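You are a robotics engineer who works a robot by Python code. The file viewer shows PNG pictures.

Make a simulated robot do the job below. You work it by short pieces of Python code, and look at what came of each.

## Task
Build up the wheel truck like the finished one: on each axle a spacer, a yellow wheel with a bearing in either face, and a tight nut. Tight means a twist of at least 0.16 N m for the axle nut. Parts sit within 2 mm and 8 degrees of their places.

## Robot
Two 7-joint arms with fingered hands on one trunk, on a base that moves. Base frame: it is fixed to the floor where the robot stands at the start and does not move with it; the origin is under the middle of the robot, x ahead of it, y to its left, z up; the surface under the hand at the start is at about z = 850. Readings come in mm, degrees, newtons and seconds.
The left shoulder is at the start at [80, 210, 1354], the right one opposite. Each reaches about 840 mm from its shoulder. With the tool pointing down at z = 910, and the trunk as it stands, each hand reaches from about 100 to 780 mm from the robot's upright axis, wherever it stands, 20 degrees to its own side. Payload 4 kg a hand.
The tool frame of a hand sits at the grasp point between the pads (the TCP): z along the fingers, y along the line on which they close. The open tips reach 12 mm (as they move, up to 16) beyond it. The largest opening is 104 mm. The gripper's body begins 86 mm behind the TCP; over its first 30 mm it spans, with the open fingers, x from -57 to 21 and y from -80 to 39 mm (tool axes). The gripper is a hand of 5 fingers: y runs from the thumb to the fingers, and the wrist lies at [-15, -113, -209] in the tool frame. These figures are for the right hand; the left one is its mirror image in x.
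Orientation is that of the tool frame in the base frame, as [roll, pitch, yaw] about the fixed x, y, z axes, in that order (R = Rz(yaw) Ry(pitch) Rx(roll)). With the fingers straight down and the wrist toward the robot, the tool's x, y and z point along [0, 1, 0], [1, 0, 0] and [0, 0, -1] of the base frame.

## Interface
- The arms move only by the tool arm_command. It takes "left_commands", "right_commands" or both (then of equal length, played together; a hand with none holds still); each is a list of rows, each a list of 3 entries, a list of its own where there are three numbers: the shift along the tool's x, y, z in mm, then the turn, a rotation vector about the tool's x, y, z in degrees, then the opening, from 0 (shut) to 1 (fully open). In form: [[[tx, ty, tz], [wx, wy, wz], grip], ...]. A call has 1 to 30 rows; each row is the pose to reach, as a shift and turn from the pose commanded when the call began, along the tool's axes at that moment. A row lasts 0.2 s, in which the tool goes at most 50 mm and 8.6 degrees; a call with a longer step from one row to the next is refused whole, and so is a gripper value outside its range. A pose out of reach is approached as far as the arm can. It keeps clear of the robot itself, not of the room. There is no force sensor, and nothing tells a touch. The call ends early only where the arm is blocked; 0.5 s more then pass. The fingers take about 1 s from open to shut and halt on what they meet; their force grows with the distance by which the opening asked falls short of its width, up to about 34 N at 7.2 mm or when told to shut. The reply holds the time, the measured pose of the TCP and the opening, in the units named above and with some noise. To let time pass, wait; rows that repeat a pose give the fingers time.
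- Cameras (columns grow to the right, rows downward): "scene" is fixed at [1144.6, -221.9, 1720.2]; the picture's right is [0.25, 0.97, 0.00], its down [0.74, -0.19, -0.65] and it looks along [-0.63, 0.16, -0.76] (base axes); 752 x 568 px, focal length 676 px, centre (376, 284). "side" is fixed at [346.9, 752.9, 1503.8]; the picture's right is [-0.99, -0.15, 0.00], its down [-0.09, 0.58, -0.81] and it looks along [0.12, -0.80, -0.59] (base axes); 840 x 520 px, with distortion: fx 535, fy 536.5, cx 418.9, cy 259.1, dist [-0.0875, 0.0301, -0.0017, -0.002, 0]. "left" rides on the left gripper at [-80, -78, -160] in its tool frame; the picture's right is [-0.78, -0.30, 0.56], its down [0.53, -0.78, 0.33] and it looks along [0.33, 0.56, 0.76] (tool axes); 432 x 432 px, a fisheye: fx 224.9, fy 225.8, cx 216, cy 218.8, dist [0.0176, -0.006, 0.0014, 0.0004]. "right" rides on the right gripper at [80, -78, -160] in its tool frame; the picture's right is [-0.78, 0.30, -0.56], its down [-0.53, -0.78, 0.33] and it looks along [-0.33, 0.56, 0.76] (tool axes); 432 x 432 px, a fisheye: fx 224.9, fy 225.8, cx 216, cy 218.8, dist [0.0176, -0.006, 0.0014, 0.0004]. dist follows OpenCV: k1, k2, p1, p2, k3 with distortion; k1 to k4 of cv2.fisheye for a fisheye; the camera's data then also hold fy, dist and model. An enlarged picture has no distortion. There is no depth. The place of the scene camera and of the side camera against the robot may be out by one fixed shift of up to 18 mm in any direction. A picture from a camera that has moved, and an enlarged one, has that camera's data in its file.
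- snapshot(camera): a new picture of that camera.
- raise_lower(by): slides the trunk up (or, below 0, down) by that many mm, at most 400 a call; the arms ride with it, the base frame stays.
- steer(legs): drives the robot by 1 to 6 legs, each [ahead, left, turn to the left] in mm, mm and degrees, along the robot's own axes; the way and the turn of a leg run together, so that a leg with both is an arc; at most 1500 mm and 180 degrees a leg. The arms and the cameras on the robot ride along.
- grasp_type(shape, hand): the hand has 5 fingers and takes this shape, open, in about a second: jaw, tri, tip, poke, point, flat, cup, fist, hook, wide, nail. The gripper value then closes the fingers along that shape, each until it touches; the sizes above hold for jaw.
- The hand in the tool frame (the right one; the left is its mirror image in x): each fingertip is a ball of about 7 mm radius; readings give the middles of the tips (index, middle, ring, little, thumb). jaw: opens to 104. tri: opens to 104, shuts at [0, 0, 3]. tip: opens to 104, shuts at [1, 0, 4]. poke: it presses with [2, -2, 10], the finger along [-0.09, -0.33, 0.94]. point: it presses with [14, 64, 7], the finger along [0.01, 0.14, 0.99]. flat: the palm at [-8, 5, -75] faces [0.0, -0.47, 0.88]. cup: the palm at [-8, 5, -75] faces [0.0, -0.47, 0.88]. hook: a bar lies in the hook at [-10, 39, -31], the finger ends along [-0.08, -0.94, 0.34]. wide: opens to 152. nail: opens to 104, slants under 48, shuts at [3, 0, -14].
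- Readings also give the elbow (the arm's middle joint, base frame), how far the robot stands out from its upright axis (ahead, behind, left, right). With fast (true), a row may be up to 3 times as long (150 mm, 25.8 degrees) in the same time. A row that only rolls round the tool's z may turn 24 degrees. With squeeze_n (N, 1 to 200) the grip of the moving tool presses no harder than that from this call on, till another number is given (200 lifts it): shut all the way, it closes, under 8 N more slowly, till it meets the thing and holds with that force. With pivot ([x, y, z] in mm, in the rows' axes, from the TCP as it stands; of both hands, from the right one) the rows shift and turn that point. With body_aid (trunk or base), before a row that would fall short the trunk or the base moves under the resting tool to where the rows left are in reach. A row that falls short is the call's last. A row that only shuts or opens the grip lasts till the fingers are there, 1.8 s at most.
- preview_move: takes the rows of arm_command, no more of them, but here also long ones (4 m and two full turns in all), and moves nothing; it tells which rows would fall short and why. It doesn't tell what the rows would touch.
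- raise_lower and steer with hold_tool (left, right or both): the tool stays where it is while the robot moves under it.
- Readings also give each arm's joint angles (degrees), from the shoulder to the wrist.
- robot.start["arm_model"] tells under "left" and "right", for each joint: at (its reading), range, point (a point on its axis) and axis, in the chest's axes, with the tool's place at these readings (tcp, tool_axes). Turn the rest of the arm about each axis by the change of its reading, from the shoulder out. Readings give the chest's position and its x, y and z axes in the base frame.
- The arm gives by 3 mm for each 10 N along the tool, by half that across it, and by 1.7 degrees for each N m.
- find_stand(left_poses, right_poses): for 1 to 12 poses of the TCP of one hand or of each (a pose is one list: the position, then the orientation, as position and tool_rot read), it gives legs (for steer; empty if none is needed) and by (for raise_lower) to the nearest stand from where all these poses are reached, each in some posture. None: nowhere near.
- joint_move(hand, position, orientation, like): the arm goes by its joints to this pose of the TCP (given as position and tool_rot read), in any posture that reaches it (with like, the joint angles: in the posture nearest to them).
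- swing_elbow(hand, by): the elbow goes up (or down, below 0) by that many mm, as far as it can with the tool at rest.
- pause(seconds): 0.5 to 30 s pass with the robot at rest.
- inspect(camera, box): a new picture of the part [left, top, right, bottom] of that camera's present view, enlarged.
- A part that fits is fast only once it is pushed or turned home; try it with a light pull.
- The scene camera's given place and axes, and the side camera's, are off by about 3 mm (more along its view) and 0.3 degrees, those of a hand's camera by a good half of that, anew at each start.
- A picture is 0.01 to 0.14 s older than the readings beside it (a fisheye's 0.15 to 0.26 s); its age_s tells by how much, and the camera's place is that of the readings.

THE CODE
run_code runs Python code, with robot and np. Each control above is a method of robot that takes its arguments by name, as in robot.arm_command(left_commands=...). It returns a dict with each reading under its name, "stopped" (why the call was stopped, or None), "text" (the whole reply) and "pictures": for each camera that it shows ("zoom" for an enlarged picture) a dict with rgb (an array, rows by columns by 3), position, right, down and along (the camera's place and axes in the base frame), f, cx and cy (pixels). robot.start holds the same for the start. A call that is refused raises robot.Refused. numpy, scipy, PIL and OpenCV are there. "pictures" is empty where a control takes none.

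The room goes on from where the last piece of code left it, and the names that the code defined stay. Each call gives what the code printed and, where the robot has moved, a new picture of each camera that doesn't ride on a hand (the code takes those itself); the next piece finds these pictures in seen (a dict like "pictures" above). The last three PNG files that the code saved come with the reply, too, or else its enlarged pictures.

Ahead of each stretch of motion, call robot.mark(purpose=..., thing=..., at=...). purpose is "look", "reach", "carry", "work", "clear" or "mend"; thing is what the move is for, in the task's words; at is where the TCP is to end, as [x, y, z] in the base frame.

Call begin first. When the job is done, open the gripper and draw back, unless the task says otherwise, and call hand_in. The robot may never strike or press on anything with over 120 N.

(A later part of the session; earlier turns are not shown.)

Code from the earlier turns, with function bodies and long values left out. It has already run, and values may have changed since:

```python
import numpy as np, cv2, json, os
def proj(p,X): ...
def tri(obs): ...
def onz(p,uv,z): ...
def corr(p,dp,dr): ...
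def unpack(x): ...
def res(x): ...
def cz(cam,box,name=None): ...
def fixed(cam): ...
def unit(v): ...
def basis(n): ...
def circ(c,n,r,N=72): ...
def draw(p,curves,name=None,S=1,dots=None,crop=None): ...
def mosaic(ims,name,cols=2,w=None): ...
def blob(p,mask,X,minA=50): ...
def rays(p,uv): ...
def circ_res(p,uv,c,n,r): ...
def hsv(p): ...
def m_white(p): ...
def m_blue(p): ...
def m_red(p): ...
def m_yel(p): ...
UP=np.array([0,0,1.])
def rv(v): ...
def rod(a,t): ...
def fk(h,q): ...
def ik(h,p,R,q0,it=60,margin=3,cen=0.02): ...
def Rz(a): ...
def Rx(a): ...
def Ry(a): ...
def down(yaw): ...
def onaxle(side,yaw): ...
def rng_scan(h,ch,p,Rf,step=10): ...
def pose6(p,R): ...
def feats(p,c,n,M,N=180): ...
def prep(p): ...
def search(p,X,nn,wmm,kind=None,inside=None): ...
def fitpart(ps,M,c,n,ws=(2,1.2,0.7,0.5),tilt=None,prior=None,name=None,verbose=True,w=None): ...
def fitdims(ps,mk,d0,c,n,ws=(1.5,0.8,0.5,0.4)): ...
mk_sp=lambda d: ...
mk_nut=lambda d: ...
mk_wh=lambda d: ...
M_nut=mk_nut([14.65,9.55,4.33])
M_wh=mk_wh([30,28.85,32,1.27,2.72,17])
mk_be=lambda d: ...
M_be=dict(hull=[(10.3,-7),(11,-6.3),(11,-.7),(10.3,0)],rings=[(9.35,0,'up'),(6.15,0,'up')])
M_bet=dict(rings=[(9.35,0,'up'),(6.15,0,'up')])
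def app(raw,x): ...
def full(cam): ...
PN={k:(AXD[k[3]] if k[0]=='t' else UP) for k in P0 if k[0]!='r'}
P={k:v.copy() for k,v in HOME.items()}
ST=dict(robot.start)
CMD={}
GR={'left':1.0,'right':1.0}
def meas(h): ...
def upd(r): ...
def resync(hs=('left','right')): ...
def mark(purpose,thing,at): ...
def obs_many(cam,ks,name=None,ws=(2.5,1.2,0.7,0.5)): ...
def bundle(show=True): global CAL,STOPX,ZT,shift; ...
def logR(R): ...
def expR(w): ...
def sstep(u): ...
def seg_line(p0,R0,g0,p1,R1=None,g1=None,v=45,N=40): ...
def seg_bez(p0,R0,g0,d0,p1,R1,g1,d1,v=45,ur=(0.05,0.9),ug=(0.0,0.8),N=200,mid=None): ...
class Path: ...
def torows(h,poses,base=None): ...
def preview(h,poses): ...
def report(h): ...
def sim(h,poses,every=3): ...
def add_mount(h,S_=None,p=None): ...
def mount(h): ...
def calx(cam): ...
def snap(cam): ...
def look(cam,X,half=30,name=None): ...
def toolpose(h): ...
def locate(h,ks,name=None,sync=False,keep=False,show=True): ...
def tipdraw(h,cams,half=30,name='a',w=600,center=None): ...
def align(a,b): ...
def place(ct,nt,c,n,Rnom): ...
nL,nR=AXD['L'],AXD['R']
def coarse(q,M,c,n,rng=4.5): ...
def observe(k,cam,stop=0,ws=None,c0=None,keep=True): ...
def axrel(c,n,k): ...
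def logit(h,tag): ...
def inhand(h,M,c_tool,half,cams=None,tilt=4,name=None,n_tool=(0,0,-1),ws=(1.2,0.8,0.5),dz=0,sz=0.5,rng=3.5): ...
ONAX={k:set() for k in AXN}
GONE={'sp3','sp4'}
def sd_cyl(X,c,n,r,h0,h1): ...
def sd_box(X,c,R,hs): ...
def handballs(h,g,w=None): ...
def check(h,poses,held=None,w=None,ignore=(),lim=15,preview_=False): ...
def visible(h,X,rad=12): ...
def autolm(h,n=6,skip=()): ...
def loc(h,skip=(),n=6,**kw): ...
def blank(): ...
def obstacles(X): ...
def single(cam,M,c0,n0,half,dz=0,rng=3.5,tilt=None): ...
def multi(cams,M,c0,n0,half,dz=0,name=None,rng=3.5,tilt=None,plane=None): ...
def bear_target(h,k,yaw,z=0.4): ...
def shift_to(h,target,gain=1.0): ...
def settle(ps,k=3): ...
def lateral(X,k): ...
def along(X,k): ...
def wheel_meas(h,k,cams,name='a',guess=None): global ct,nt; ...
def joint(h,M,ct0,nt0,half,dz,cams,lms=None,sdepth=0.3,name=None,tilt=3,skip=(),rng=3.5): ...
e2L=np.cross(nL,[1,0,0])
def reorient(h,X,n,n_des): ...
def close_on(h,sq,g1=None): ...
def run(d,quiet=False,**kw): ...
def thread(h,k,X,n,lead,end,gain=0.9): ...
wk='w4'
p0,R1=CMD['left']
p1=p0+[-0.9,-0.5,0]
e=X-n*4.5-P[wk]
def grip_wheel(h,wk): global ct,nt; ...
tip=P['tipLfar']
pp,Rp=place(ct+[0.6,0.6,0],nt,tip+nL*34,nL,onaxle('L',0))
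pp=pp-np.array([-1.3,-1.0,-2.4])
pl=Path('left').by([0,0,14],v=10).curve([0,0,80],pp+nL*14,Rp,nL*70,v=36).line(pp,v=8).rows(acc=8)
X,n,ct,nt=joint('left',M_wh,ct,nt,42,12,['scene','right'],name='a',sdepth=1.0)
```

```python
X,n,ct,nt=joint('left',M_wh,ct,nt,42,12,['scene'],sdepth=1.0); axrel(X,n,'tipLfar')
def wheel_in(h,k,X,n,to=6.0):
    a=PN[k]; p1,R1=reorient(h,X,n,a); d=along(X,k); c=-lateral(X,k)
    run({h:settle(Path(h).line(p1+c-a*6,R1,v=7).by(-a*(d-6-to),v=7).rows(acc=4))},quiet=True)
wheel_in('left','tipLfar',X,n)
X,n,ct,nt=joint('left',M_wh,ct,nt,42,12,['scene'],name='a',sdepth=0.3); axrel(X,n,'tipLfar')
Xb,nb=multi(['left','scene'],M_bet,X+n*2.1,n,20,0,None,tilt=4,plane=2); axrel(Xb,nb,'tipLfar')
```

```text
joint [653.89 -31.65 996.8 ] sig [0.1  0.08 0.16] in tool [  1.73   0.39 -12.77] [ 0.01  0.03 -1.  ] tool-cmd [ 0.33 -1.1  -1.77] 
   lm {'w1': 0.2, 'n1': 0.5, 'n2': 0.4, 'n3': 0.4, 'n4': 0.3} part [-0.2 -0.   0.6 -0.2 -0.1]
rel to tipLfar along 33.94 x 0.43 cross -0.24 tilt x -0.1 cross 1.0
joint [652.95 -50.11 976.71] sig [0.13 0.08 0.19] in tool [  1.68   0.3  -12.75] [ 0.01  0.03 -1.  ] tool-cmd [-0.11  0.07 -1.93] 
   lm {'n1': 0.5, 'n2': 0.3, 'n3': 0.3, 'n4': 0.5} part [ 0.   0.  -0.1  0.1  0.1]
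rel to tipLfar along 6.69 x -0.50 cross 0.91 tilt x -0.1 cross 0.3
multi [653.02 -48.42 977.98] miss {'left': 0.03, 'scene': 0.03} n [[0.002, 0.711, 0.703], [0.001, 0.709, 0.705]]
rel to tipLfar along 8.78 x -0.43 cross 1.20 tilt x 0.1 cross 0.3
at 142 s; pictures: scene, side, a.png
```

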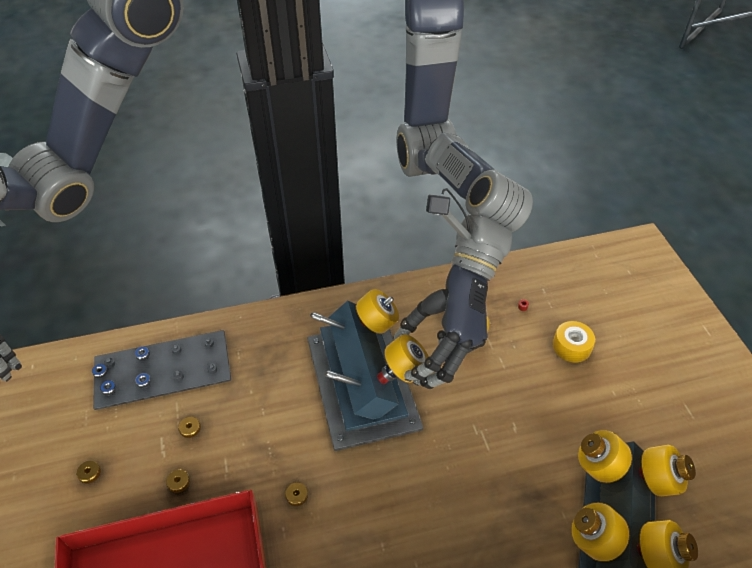

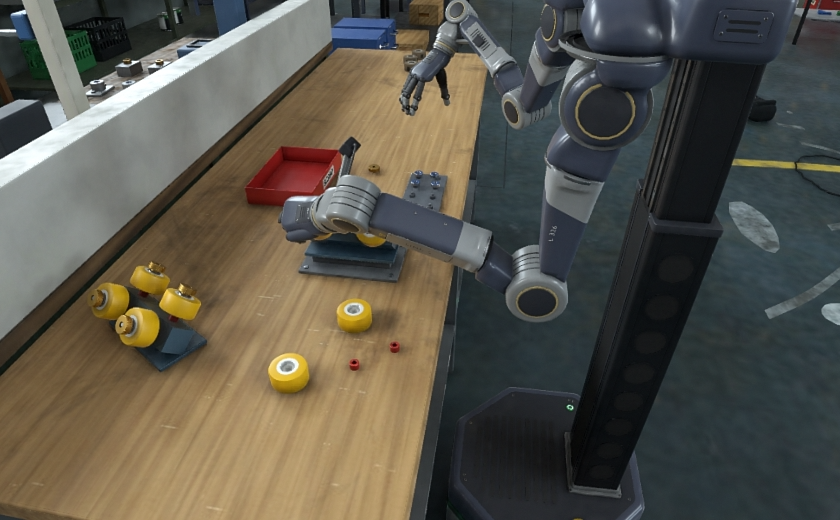

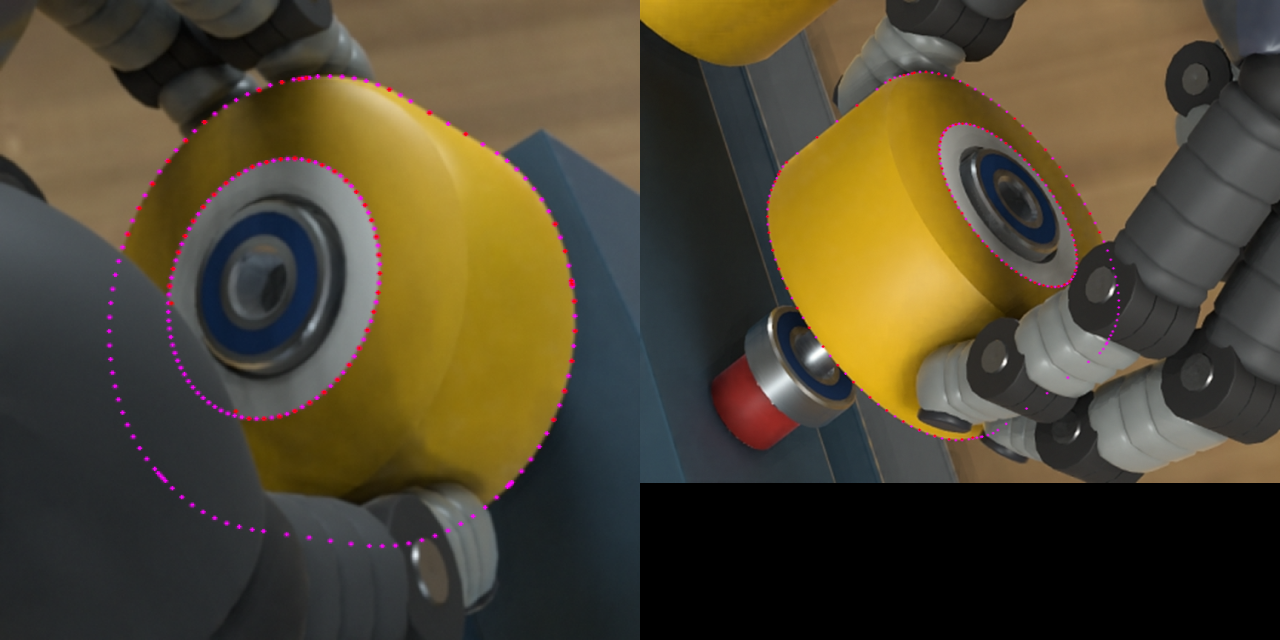

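```python
def wheel_fine(h,k,X,adv,gain=0.8):
    a=PN[k]; p0,R1=CMD[h]; c=-lateral(X,k)*gain
    run({h:settle([(p0+c*0.6-a*adv*0.5,R1,0.0),(p0+c-a*adv,R1,0.0)])},quiet=True)
def wheel_check(h,k,cams,name='a',lms=None):
    global ct,nt
    X,n,ct,nt=joint(h,M_wh,ct,nt,42,12,cams,sdepth=0.3,lms=lms); axrel(X,n,k)
    Xb,nb=multi([h]+cams[:1],M_bet,X+n*2.1,n,20,0,name,tilt=4,plane=2); axrel(Xb,nb,k); print('proud %.2f'%((Xb-X)@n))
    return X,n,(Xb-X)@n
wheel_fine('left','tipLfar',X,2.0)
X,n,pr=wheel_check('left','tipLfar',['scene'],'b')
if np.linalg.norm(lateral(X,'tipLfar'))<0.5:
    p0,R1=CMD['left']; d=along(X,'tipLfar')
    run({'left':settle(Path('left').by(-nL*6,v=2.2).by(-nL*(d-6+15.8),v=4).rows(acc=3),2)},quiet=True)
    X,n,pr=wheel_check('left','tipLfar',['scene'])
```

```text
joint [652.33 -52.02 976.07] sig [0.14 0.08 0.2 ] in tool [  1.68   0.31 -12.83] [ 0.01  0.03 -1.  ] tool-cmd [-1.13  0.03 -1.73] 
   lm {'n1': 0.5, 'n2': 0.1, 'n3': 0.2, 'n4': 0.4} part [-0.1 -0.  -0.2 -0.2  0. ]
rel to tipLfar along 4.88 x -1.13 cross 0.01 tilt x -0.0 cross 0.2
multi [652.35 -50.35 977.34] miss {'left': 0.01, 'scene': 0.01} n [[0.002, 0.712, 0.703], [0.0, 0.709, 0.705]]
rel to tipLfar along 6.96 x -1.11 cross 0.29 tilt x 0.1 cross 0.4
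proud 2.08
at 143 s; pictures: scene, side, b.png
```

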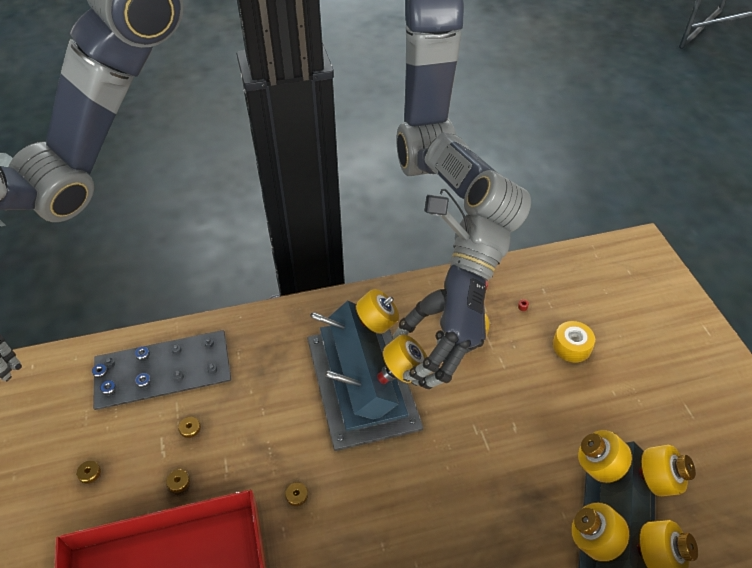

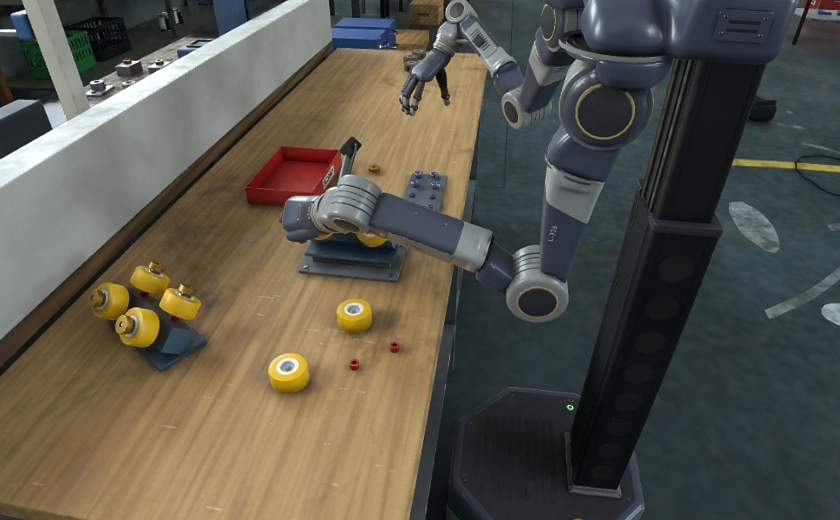

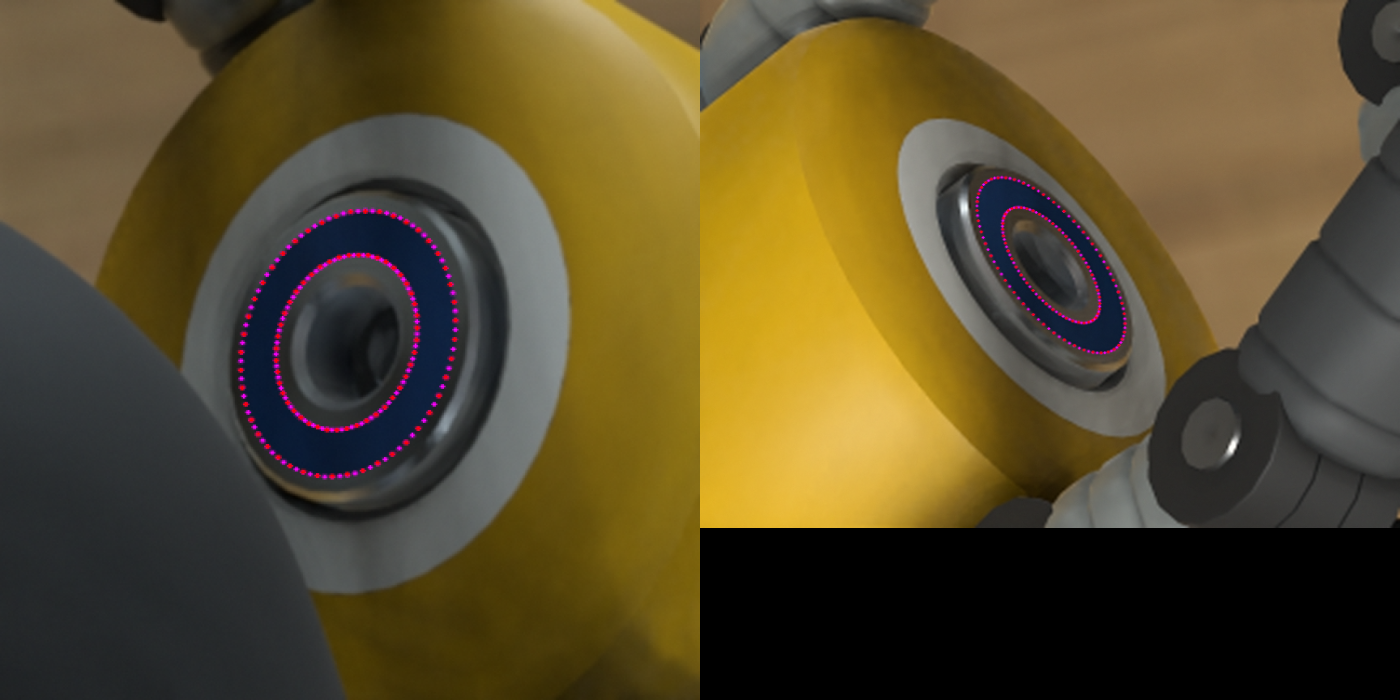

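```python
wheel_fine('left','tipLfar',X,0.9,gain=0.75)
X,n,pr=wheel_check('left','tipLfar',['scene'],'b')
if np.linalg.norm(lateral(X,'tipLfar'))<0.5:
    p0,R1=CMD['left']; d=along(X,'tipLfar')
    run({'left':settle(Path('left').by(-nL*5,v=2.2).by(-nL*(d-5+15.8),v=4).rows(acc=3),2)},quiet=True)
    X,n,pr=wheel_check('left','tipLfar',['scene'])
```

```text
joint [654.79 -53.11 975.37] sig [0.15 0.09 0.22] in tool [  1.78   0.27 -12.65] [ 0.01  0.03 -1.  ] tool-cmd [ 0.51 -0.37 -1.59] 
   lm {'n1': 0.7, 'n2': 0.4, 'n3': 0.3, 'n4': 0.3} part [-0.2 -0.1  0.6 -0.2 -0.2]
rel to tipLfar along 3.62 x 1.33 cross -0.27 tilt x -0.1 cross 0.2
multi [654.78 -51.05 976.95] miss {'left': 0.04, 'scene': 0.04} n [[0.028, 0.734, 0.679], [0.03, 0.734, 0.679]]
rel to tipLfar along 6.19 x 1.32 cross 0.07 tilt x 1.6 cross 2.2
proud 2.57
at 144 s; pictures: scene, side, b.png
```

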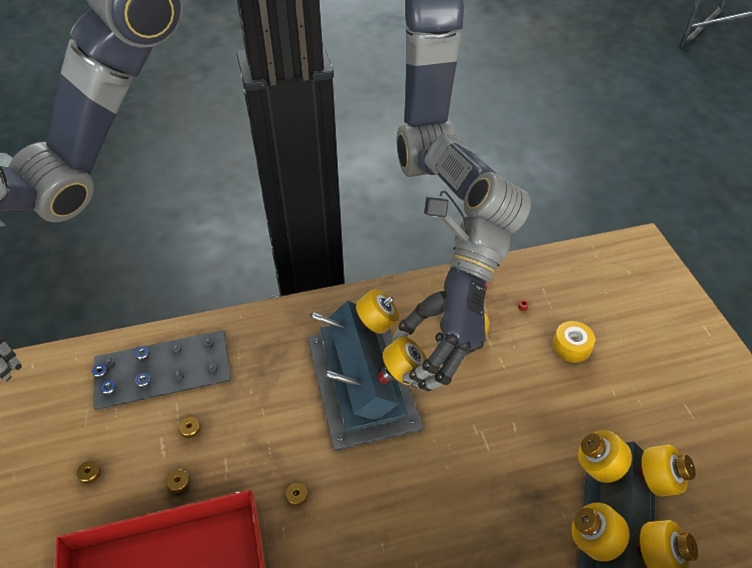

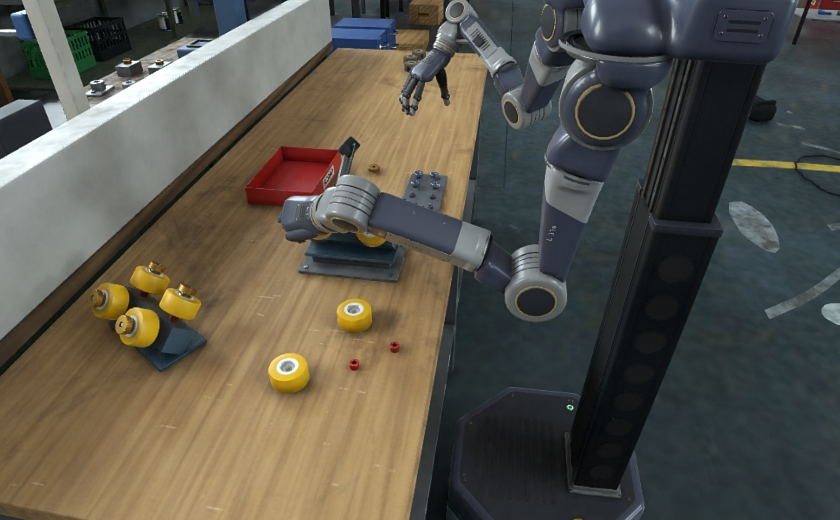

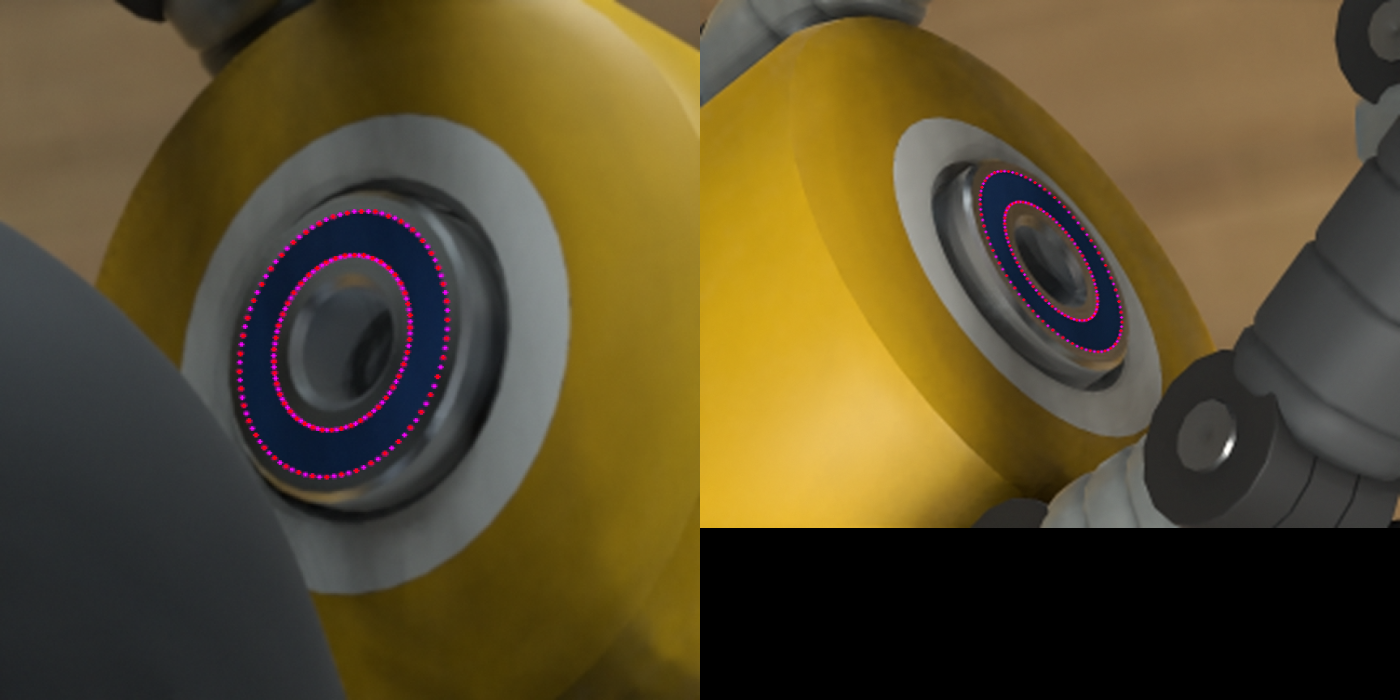

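```python
JL=[]
def jl(h,tag=''): JL.append((tag,h,CMD[h][0].copy(),toolpose(h)[0],np.array(ST[h+'_joint angles']),np.array(ST['chest position']))); print('q',ST[h+'_joint angles'],'chest',ST['chest position'])
jl('left')
p0,R1=CMD['left']; d=np.array([-0.9,0,0])-e2L*0.1-nL*1.2
run({'left':settle([(p0+d*u,R1,0.0) for u in(0.25,0.5,0.75,1)],2)},quiet=True)
X,n,pr=wheel_check('left','tipLfar',['scene'],'a'); jl('left')
```

```text
q [-9.0, 13.1, 9.1, 96.1, 35.5, -66.1, 13.6] chest [131.3, -111.7, 1284.3]
joint [653.14 -53.63 974.2 ] sig [0.13 0.08 0.19] in tool [  1.75   0.47 -12.72] [ 0.01  0.03 -1.  ] tool-cmd [-0.45  0.01 -2.07] 
   lm {'n1': 0.7, 'n2': 0.9, 'n3': 0.7, 'n4': 0.1} part [-0.  -0.   0.1 -0.  -0. ]
rel to tipLfar along 2.42 x -0.32 cross 0.19 tilt x -0.1 cross -0.1
multi [653.2  -51.26 975.96] miss {'left': 0.05, 'scene': 0.04} n [[-0.035, 0.755, 0.655], [-0.035, 0.757, 0.652]]
rel to tipLfar along 5.34 x -0.25 cross 0.62 tilt x -2.0 cross 4.1
proud 2.92
q [-9.0, 12.6, 9.1, 96.4, 35.6, -65.8, 13.6] chest [131.3, -111.7, 1284.3]
at 145 s; pictures: scene, side, a.png
```

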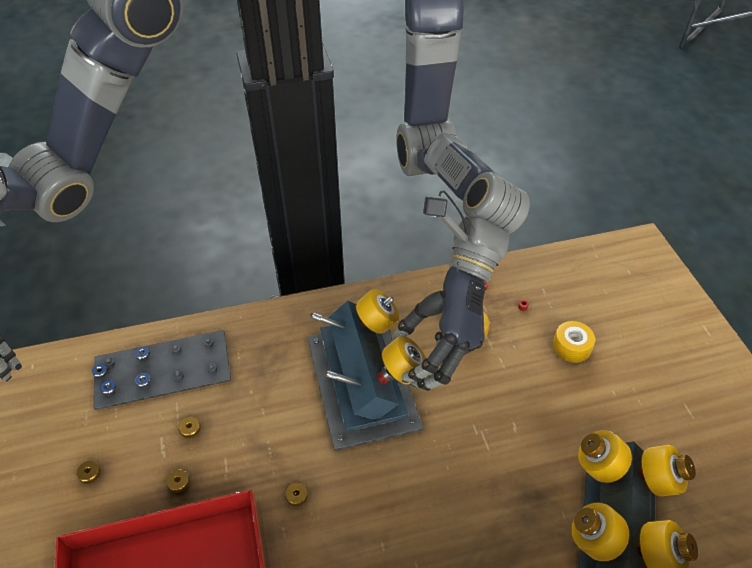

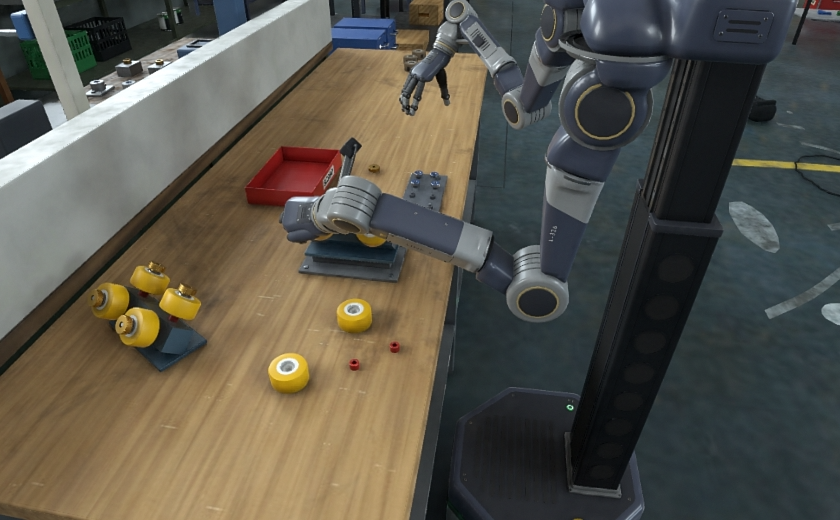

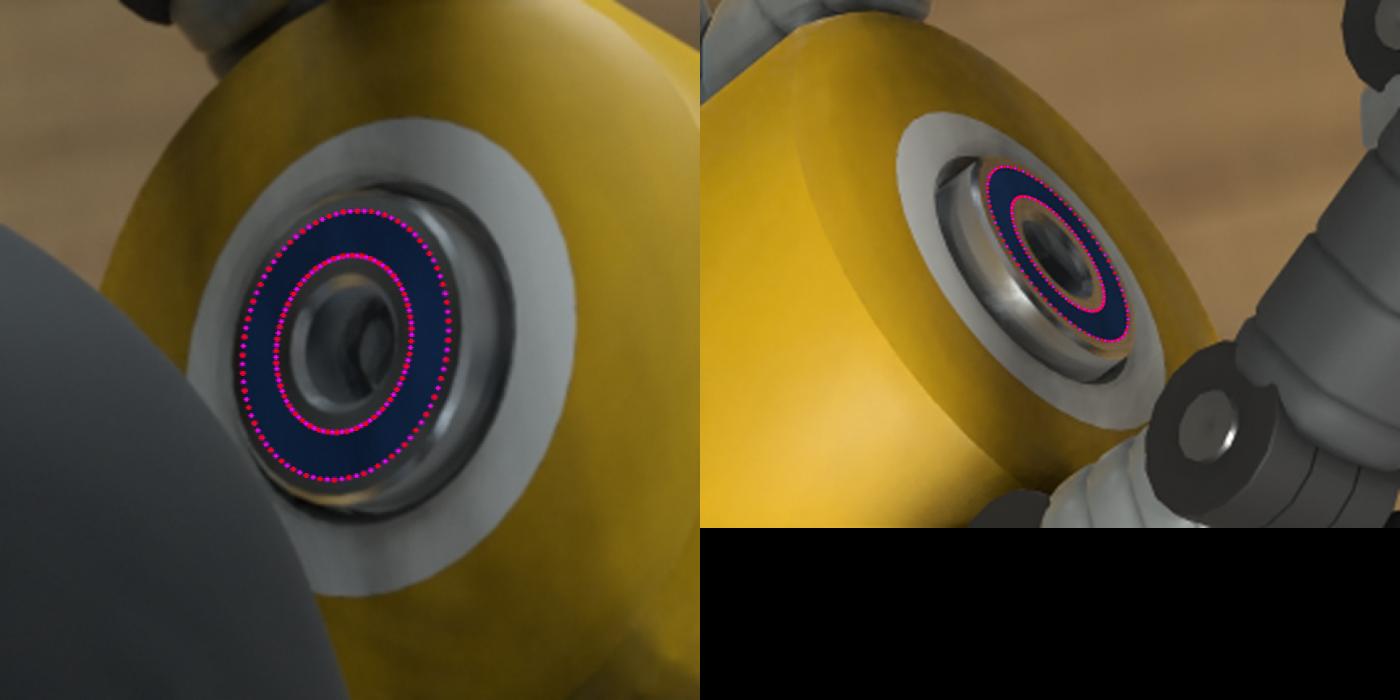

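```python
p0,R1=CMD['left']; c=np.array([0.15,0,0])-e2L*0.5
run({'left':settle([(p0+c*0.6-nL*0.4,R1,0.0),(p0+c-nL*0.9,R1,0.0),(p0+c-nL*1.6,R1,0.0),(p0+c-nL*2.4,R1,0.0),(p0+c-nL*3.2,R1,0.0)],2)},quiet=True)
X,n,pr=wheel_check('left','tipLfar',['scene'],'a'); jl('left')
```

```text
joint [653.65 -56.11 971.48] sig [0.13 0.08 0.19] in tool [  1.71   0.44 -12.73] [ 0.01  0.03 -1.  ] tool-cmd [-0.05  0.16 -2.9 ] 
   lm {'n1': 0.9, 'n2': 0.6, 'n3': 0.6, 'n4': 0.4} part [-0.1 -0.  -0.1 -0.1  0. ]
rel to tipLfar along -1.26 x 0.20 cross 0.35 tilt x -0.1 cross -0.1
multi [653.59 -54.82 973.15] miss {'left': 0.04, 'scene': 0.04} n [[0.0, 0.706, 0.709], [0.0, 0.705, 0.709]]
rel to tipLfar along 0.84 x 0.13 cross 0.09 tilt x 0.0 cross -0.1
proud 2.10
q [-9.3, 12.5, 8.9, 95.9, 35.5, -65.1, 13.6] chest [131.3, -111.7, 1284.3]
at 147 s; pictures: scene, side, a.png
```

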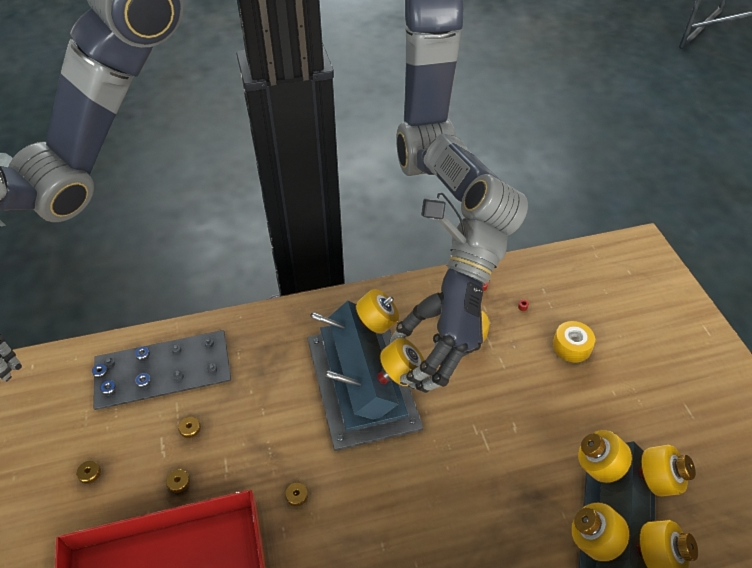

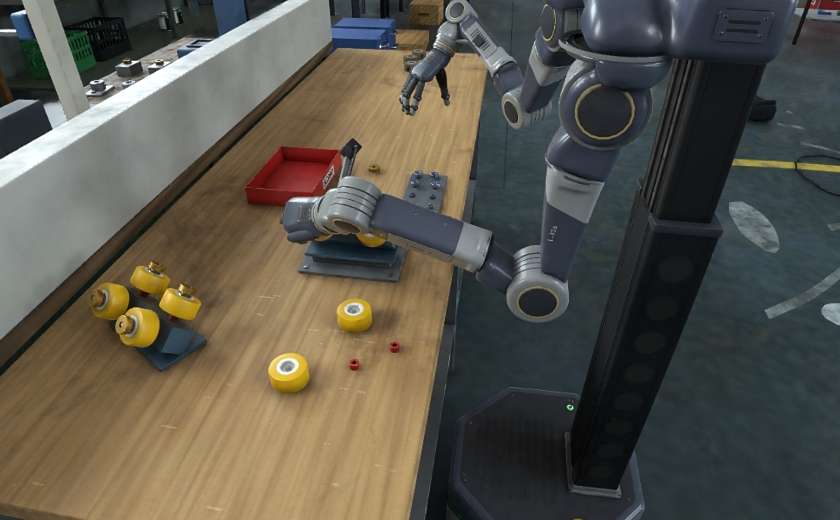

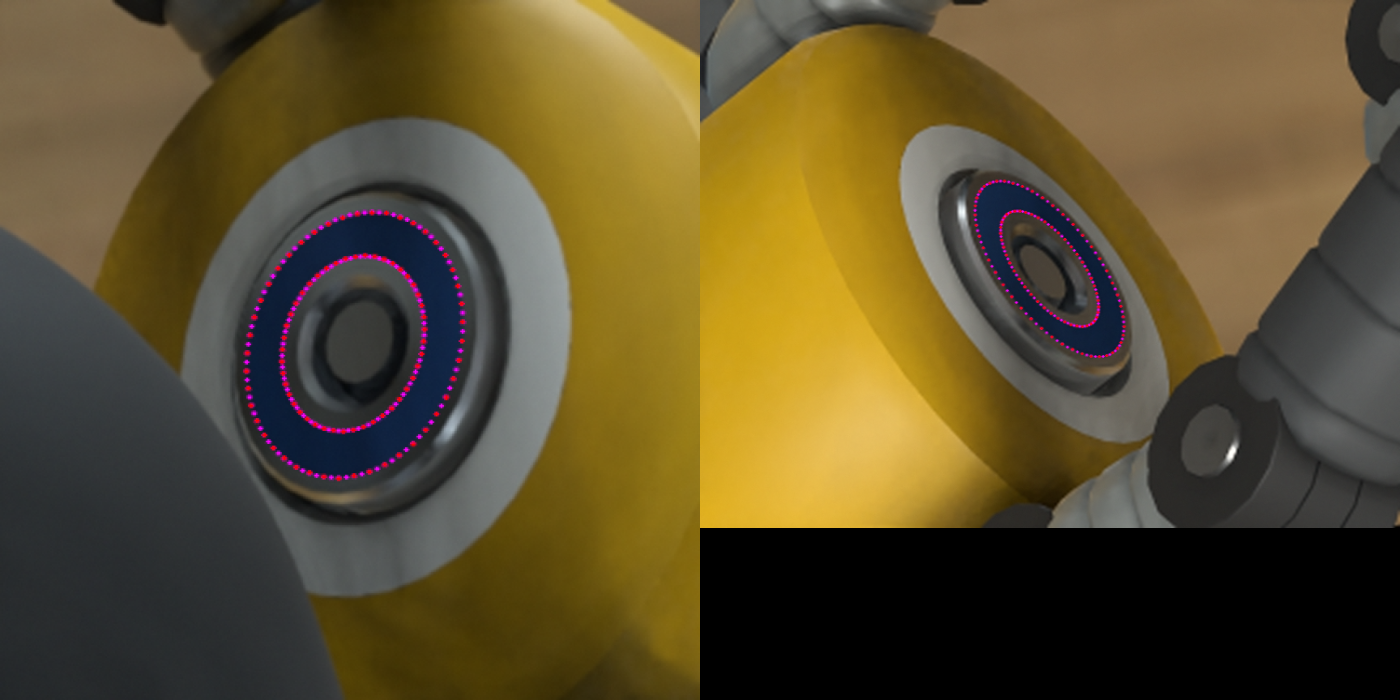

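```python
d=along(X,'tipLfar')
run({'left':settle(Path('left').by(-nL*(d+15.8),v=3.5).rows(acc=3),2)},quiet=True)
X,n,pr=wheel_check('left','tipLfar',['scene'],'a')
ONAX['tipLfar']|={'wh','b_out'}
def nut_target(h,k,yaw):
    R=down(yaw); return P[k]-R@[0.3 if h=='left' else -0.3,1.0,0.0],R
pg,Rg=nut_target('left','n1',-25)
_g=GR['left']; GR['left']=0.72
pl=Path('left').by(nL*34,g=0.74,v=22).curve(nL*50+[0,0,40],pg+[0,0,20],Rg,[0,0,190],g=0.43).line(pg,v=7).rows()
check('left',pl,lim=30); print(preview('left',pl)); GR['left']=_g
```

```text
joint [653.69 -66.05 963.04] sig [0.14 0.08 0.21] in tool [  2.33   0.45 -12.83] [ 0.01  0.03 -1.  ] tool-cmd [-0.02  0.   -0.71] 
   lm {'n1': 0.8, 'n2': 0.2, 'n3': 0.2, 'n4': 0.5} part [-0.  -0.1  0.7 -0.  -0.2]
rel to tipLfar along -14.25 x 0.23 cross -0.70 tilt x -0.0 cross 0.1
multi [653.69 -64.19 964.49] miss {'left': 0.04, 'scene': 0.04} n [[0.002, 0.711, 0.703], [0.0, 0.711, 0.703]]
rel to tipLfar along -11.91 x 0.24 cross -0.42 tilt x 0.1 cross 0.3
proud 2.34
left 16 rows; ik err 0.0 joint use 0.70 end q [-27.  53. -17.  31.   5. -47.  15.] elbow [ 416.   -0. 1091.] | near (mm,row,ball): {'block': (26.0, 0, 0), 'tipLnear_wheel': (12.8, 0, 7), 'tipLfar': (24.2, 0, 12), 'tipLfar_wheel': (5.1, 0, 0), 'tray': (16.3, 15, 5), 'n1': (5.7, 15, 2), 'table': (0.9, 15, 1), 'tipRfar': (23.5, 15, 19)}
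every row is in reach
left fingertips at the last pose, as now bent (base frame): [[777.0, -262.0, 861.0], [787.0, -246.0, 860.0], [760.0, -216.0, 930.0], [764.0, -205.0, 934.0], [722.0, -225.0, 861.0]]
at 148 s; pictures: scene, side, a.png
```

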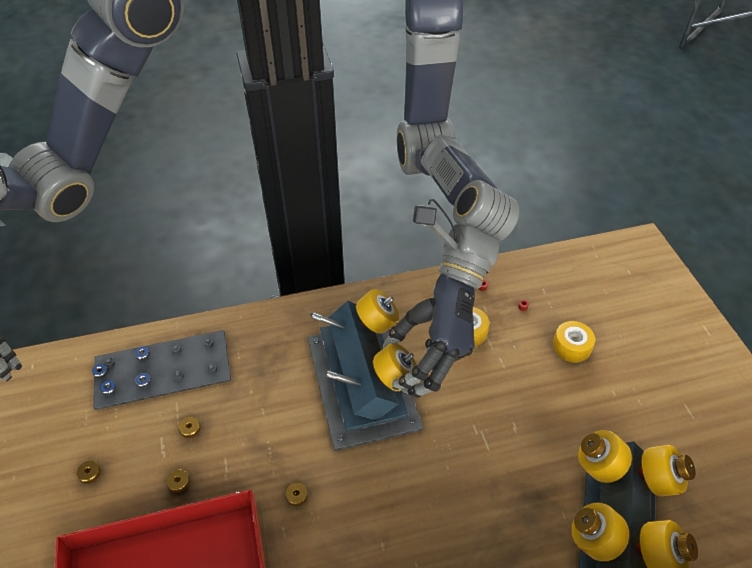

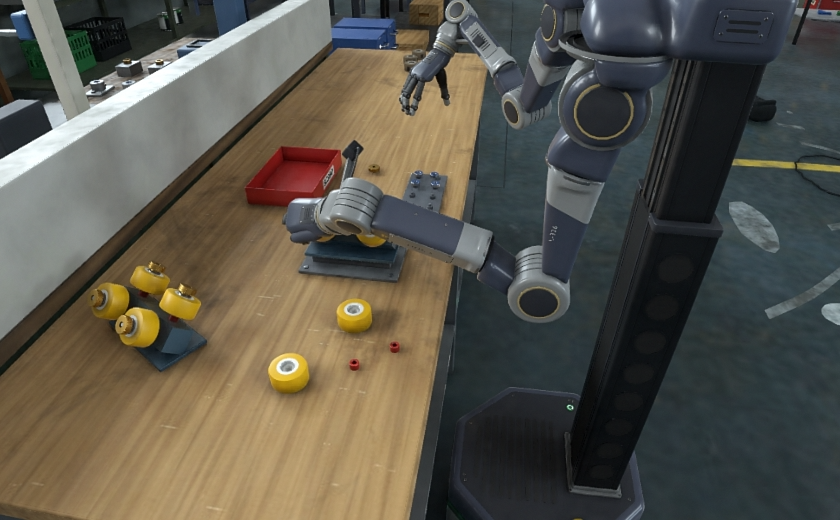

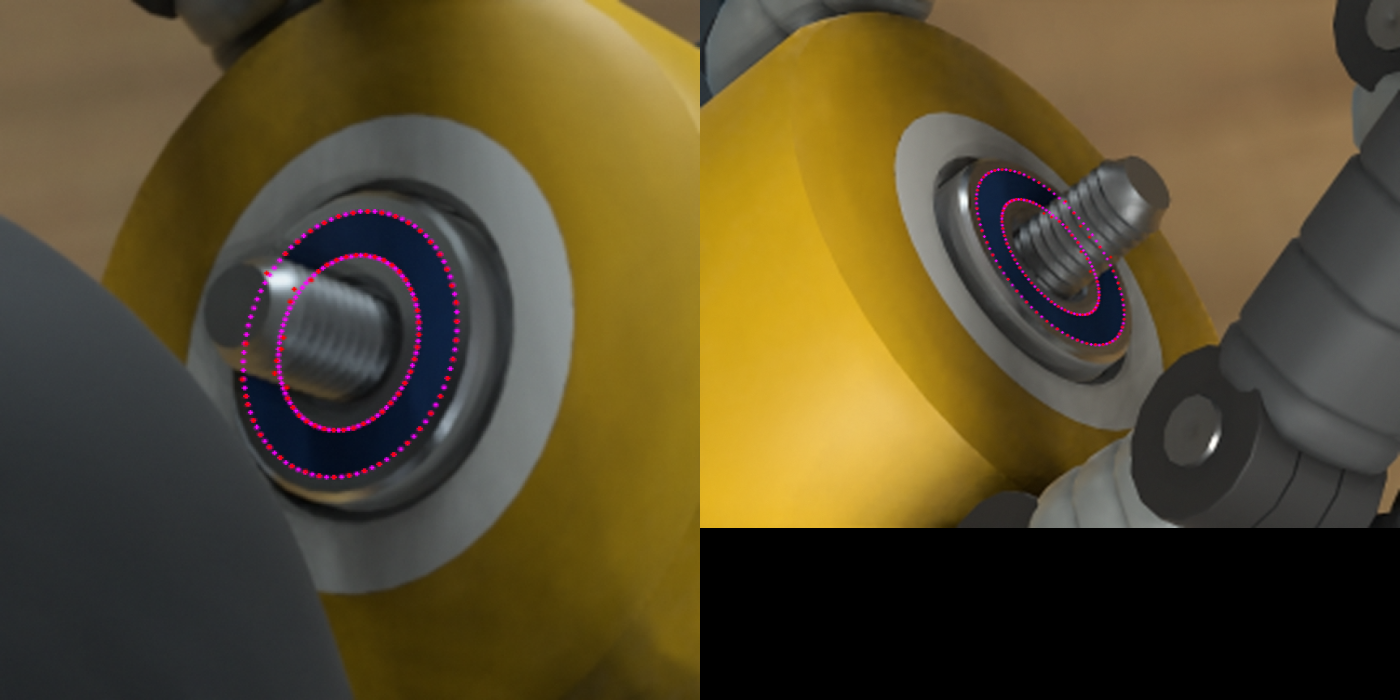

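```python
p0,R1=CMD['left']; mark('clear','yellow wheel',p0+nL*40)
run({'left':[(p0,R1,0.72)]},quiet=True)
pg,Rg=nut_target('left','n1',-25)
pl=Path('left').by(nL*34,g=0.72,v=22).curve(nL*50+[0,0,40],pg+[0,0,22],Rg,[0,0,190],g=0.43).line(pg+[0,0,4.5],v=7).rows()
mark('reach','nut',pg)
run({'left':settle(pl)}); logit('left','at n1')
p,R=loc('left',name='a'); print('nut top in tool',R.T@(P['n1']-p))
c,n=fitpart([look(c,P['tipLfar']-nL*28,42) for c in('scene','side')],M_wh,P['tipLfar']-nL*15,nL,name='b',tilt=3); axrel(c,n,'tipLfar')
```

```text
left t 154.5 pos [ 752.3 -239.9  868.9] err [-1.41  0.61  0.52] tool [-0.04 -1.53 -0.52] rot [-0.1 -0.3 -0.1] open 43.7 elbow [410.1, 0.5, 1084.8] chest z 1283.7
   q [-27.7, 51.9, -13.9, 33.9, 2.8, -48.3, 13.9] tips [[-9.3, 29.2, 3.4], [9.0, 29.0, 3.9], [0.1, -29.4, 2.5]]
at n1 chest [131.9, -112.2, 1283.7] [0.0026, -0.0018, 1.0]
locate left [ 753.29 -240.53  867.61] vs cmd [-0.42 -0.02 -0.76] [-0.28 -0.39 -0.17] vs reading [ 0.99 -0.63 -1.29] res {'n1': 0.5, 'n3': 0.3}
nut top in tool [0.51 1.35 3.74]
fit [653.42 -65.73 961.42] [-0.001, 0.704, 0.71] n [195, 121] med 0.027 sig [0.04 0.03 0.05 0.15 0.14]
rel to tipLfar along -15.18 x -0.04 cross 0.67 tilt x -0.0 cross -0.2
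at 155 s; pictures: scene, side, a.png, b.png
```

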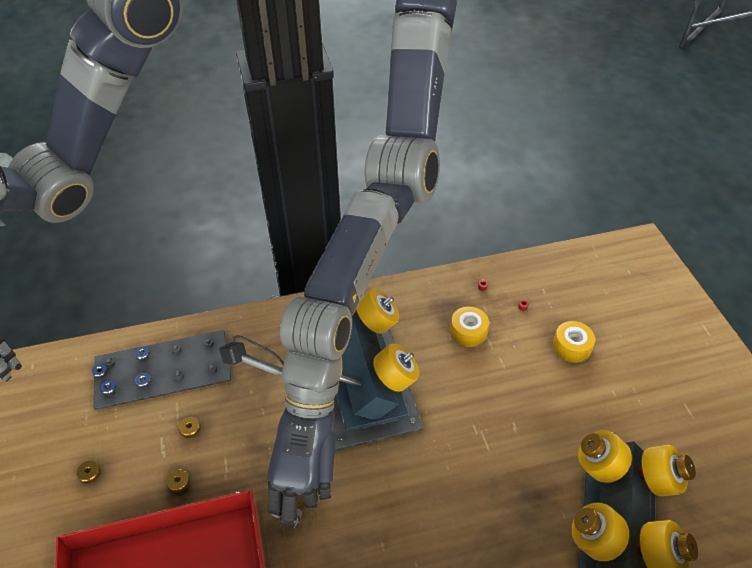

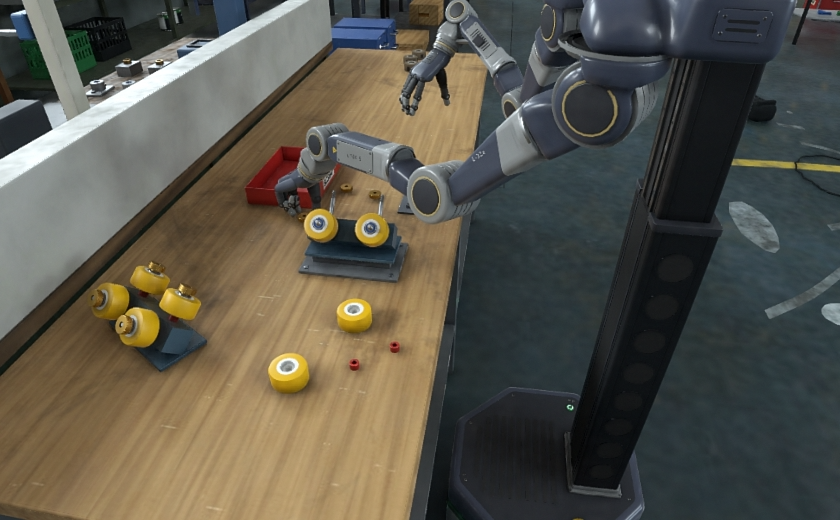

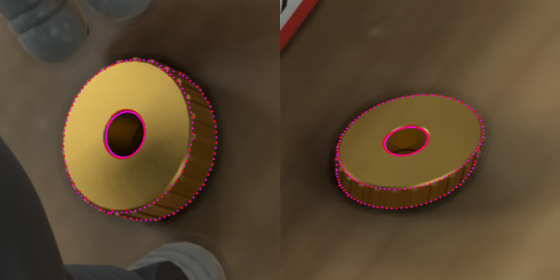

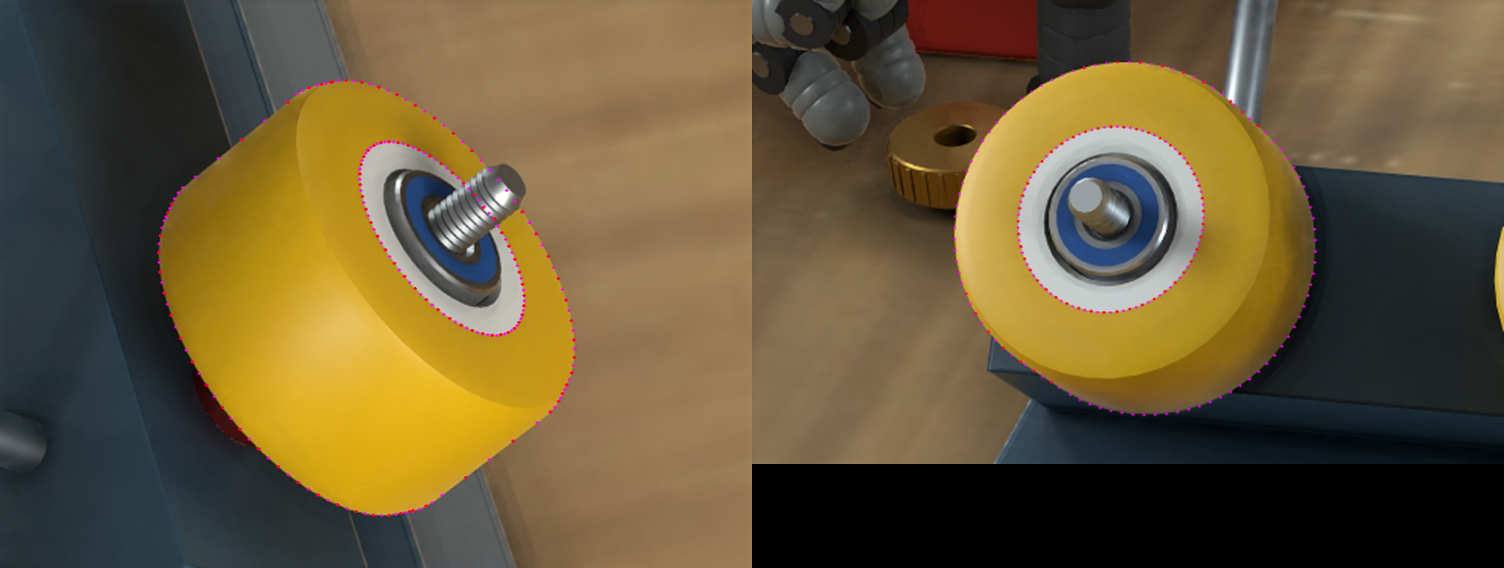

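```python
p0,R1=CMD['left']; p1=p0-[0,0,3.3]
run({'left':[(p0-[0,0,1.8],R1,0.43),(p1,R1,0.40),(p1,R1,0.37),(p1,R1,0.0),(p1,R1,0.0)]},squeeze_n=14,quiet=True); GONE.add('n1')
print(ST['left_opening'],ST['left_fingertips'])
p,R=locate('left',['n3','n2','tipRfar'],name='b')
X,n=multi(['left'],M_nut,P['n1'],UP,26,5,'a',tilt=3,plane=0.05)
ct,nt=R.T@(X-p),R.T@n; print('in tool',ct,nt)
tip=P['tipLfar']
pp,Rp=place(ct,nt,tip+nL*18,nL,onaxle('L',55)); pp=pp-np.array([-0.3,-0.3,-2.0])
pl=Path('left').by([0,0,12],v=8).curve([0,0,190],pp+nL*14,Rp,nL*100+[0,0,20],v=40,ur=(0.15,0.95)).line(pp,v=6).rows(acc=9)
check('left',pl,held=(ct,nt,15,14),w=30,lim=25)
sweep=[(*place(ct,nt,tip+nL*2,nL,onaxle('L',a)),0.4) for a in range(55,-136,-10)]
check('left',pl+sweep,w=30,lim=25); print(preview('left',pl[1::2]+sweep[::1]))
```

```text
23.1 [[-7.6, 16.3, 4.5], [9.4, 17.1, 4.0], [24.7, -7.0, -57.7], [35.5, -7.5, -63.7], [-0.2, -19.9, 3.7]]
locate left [ 752.99 -240.51  865.84] vs cmd [-0.71 -0.    0.76] [-0.2  -0.21 -0.17] vs reading [-1.31 -0.01 -0.06] res {'n3': 0.3}
multi [ 752.86 -239.54  863.88] miss {'left': 0.0} n [[0.001, -0.01, 1.0]]
in tool [ 0.83 -0.54  1.96] [-0.01  0.01 -1.  ]
left 22 rows; ik err 0.1 joint use 0.94 end q [ -13.   29.    7.   94.    7. -101.   73.] elbow [ 336.   65. 1013.] | near (mm,row,ball): {'table': (2.7, 0, 50), 'tray': (20.2, 0, 3), 'tipLfar': (11.3, 21, 54), 'tipLfar_wheel': (19.6, 21, 46)}
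left 42 rows; ik err 0.1 joint use 0.97 end q [  12.   58.  -32.   24.   96. -112. -139.] elbow [ 449.  157. 1113.] | near (mm,row,ball): {'table': (5.8, 0, 1), 'tray': (20.2, 0, 3), 'tipLfar': (13.7, 23, 0), 'tipLfar_wheel': (5.1, 41, 2)}
every row is in reach
left fingertips at the last pose, as now bent (base frame): [[635.0, -58.0, 976.0], [646.0, -68.0, 985.0], [675.0, -20.0, 1024.0], [684.0, -21.0, 1033.0], [666.0, -44.0, 962.0]]
at 157 s; pictures: scene, side, b.png, a.png
```

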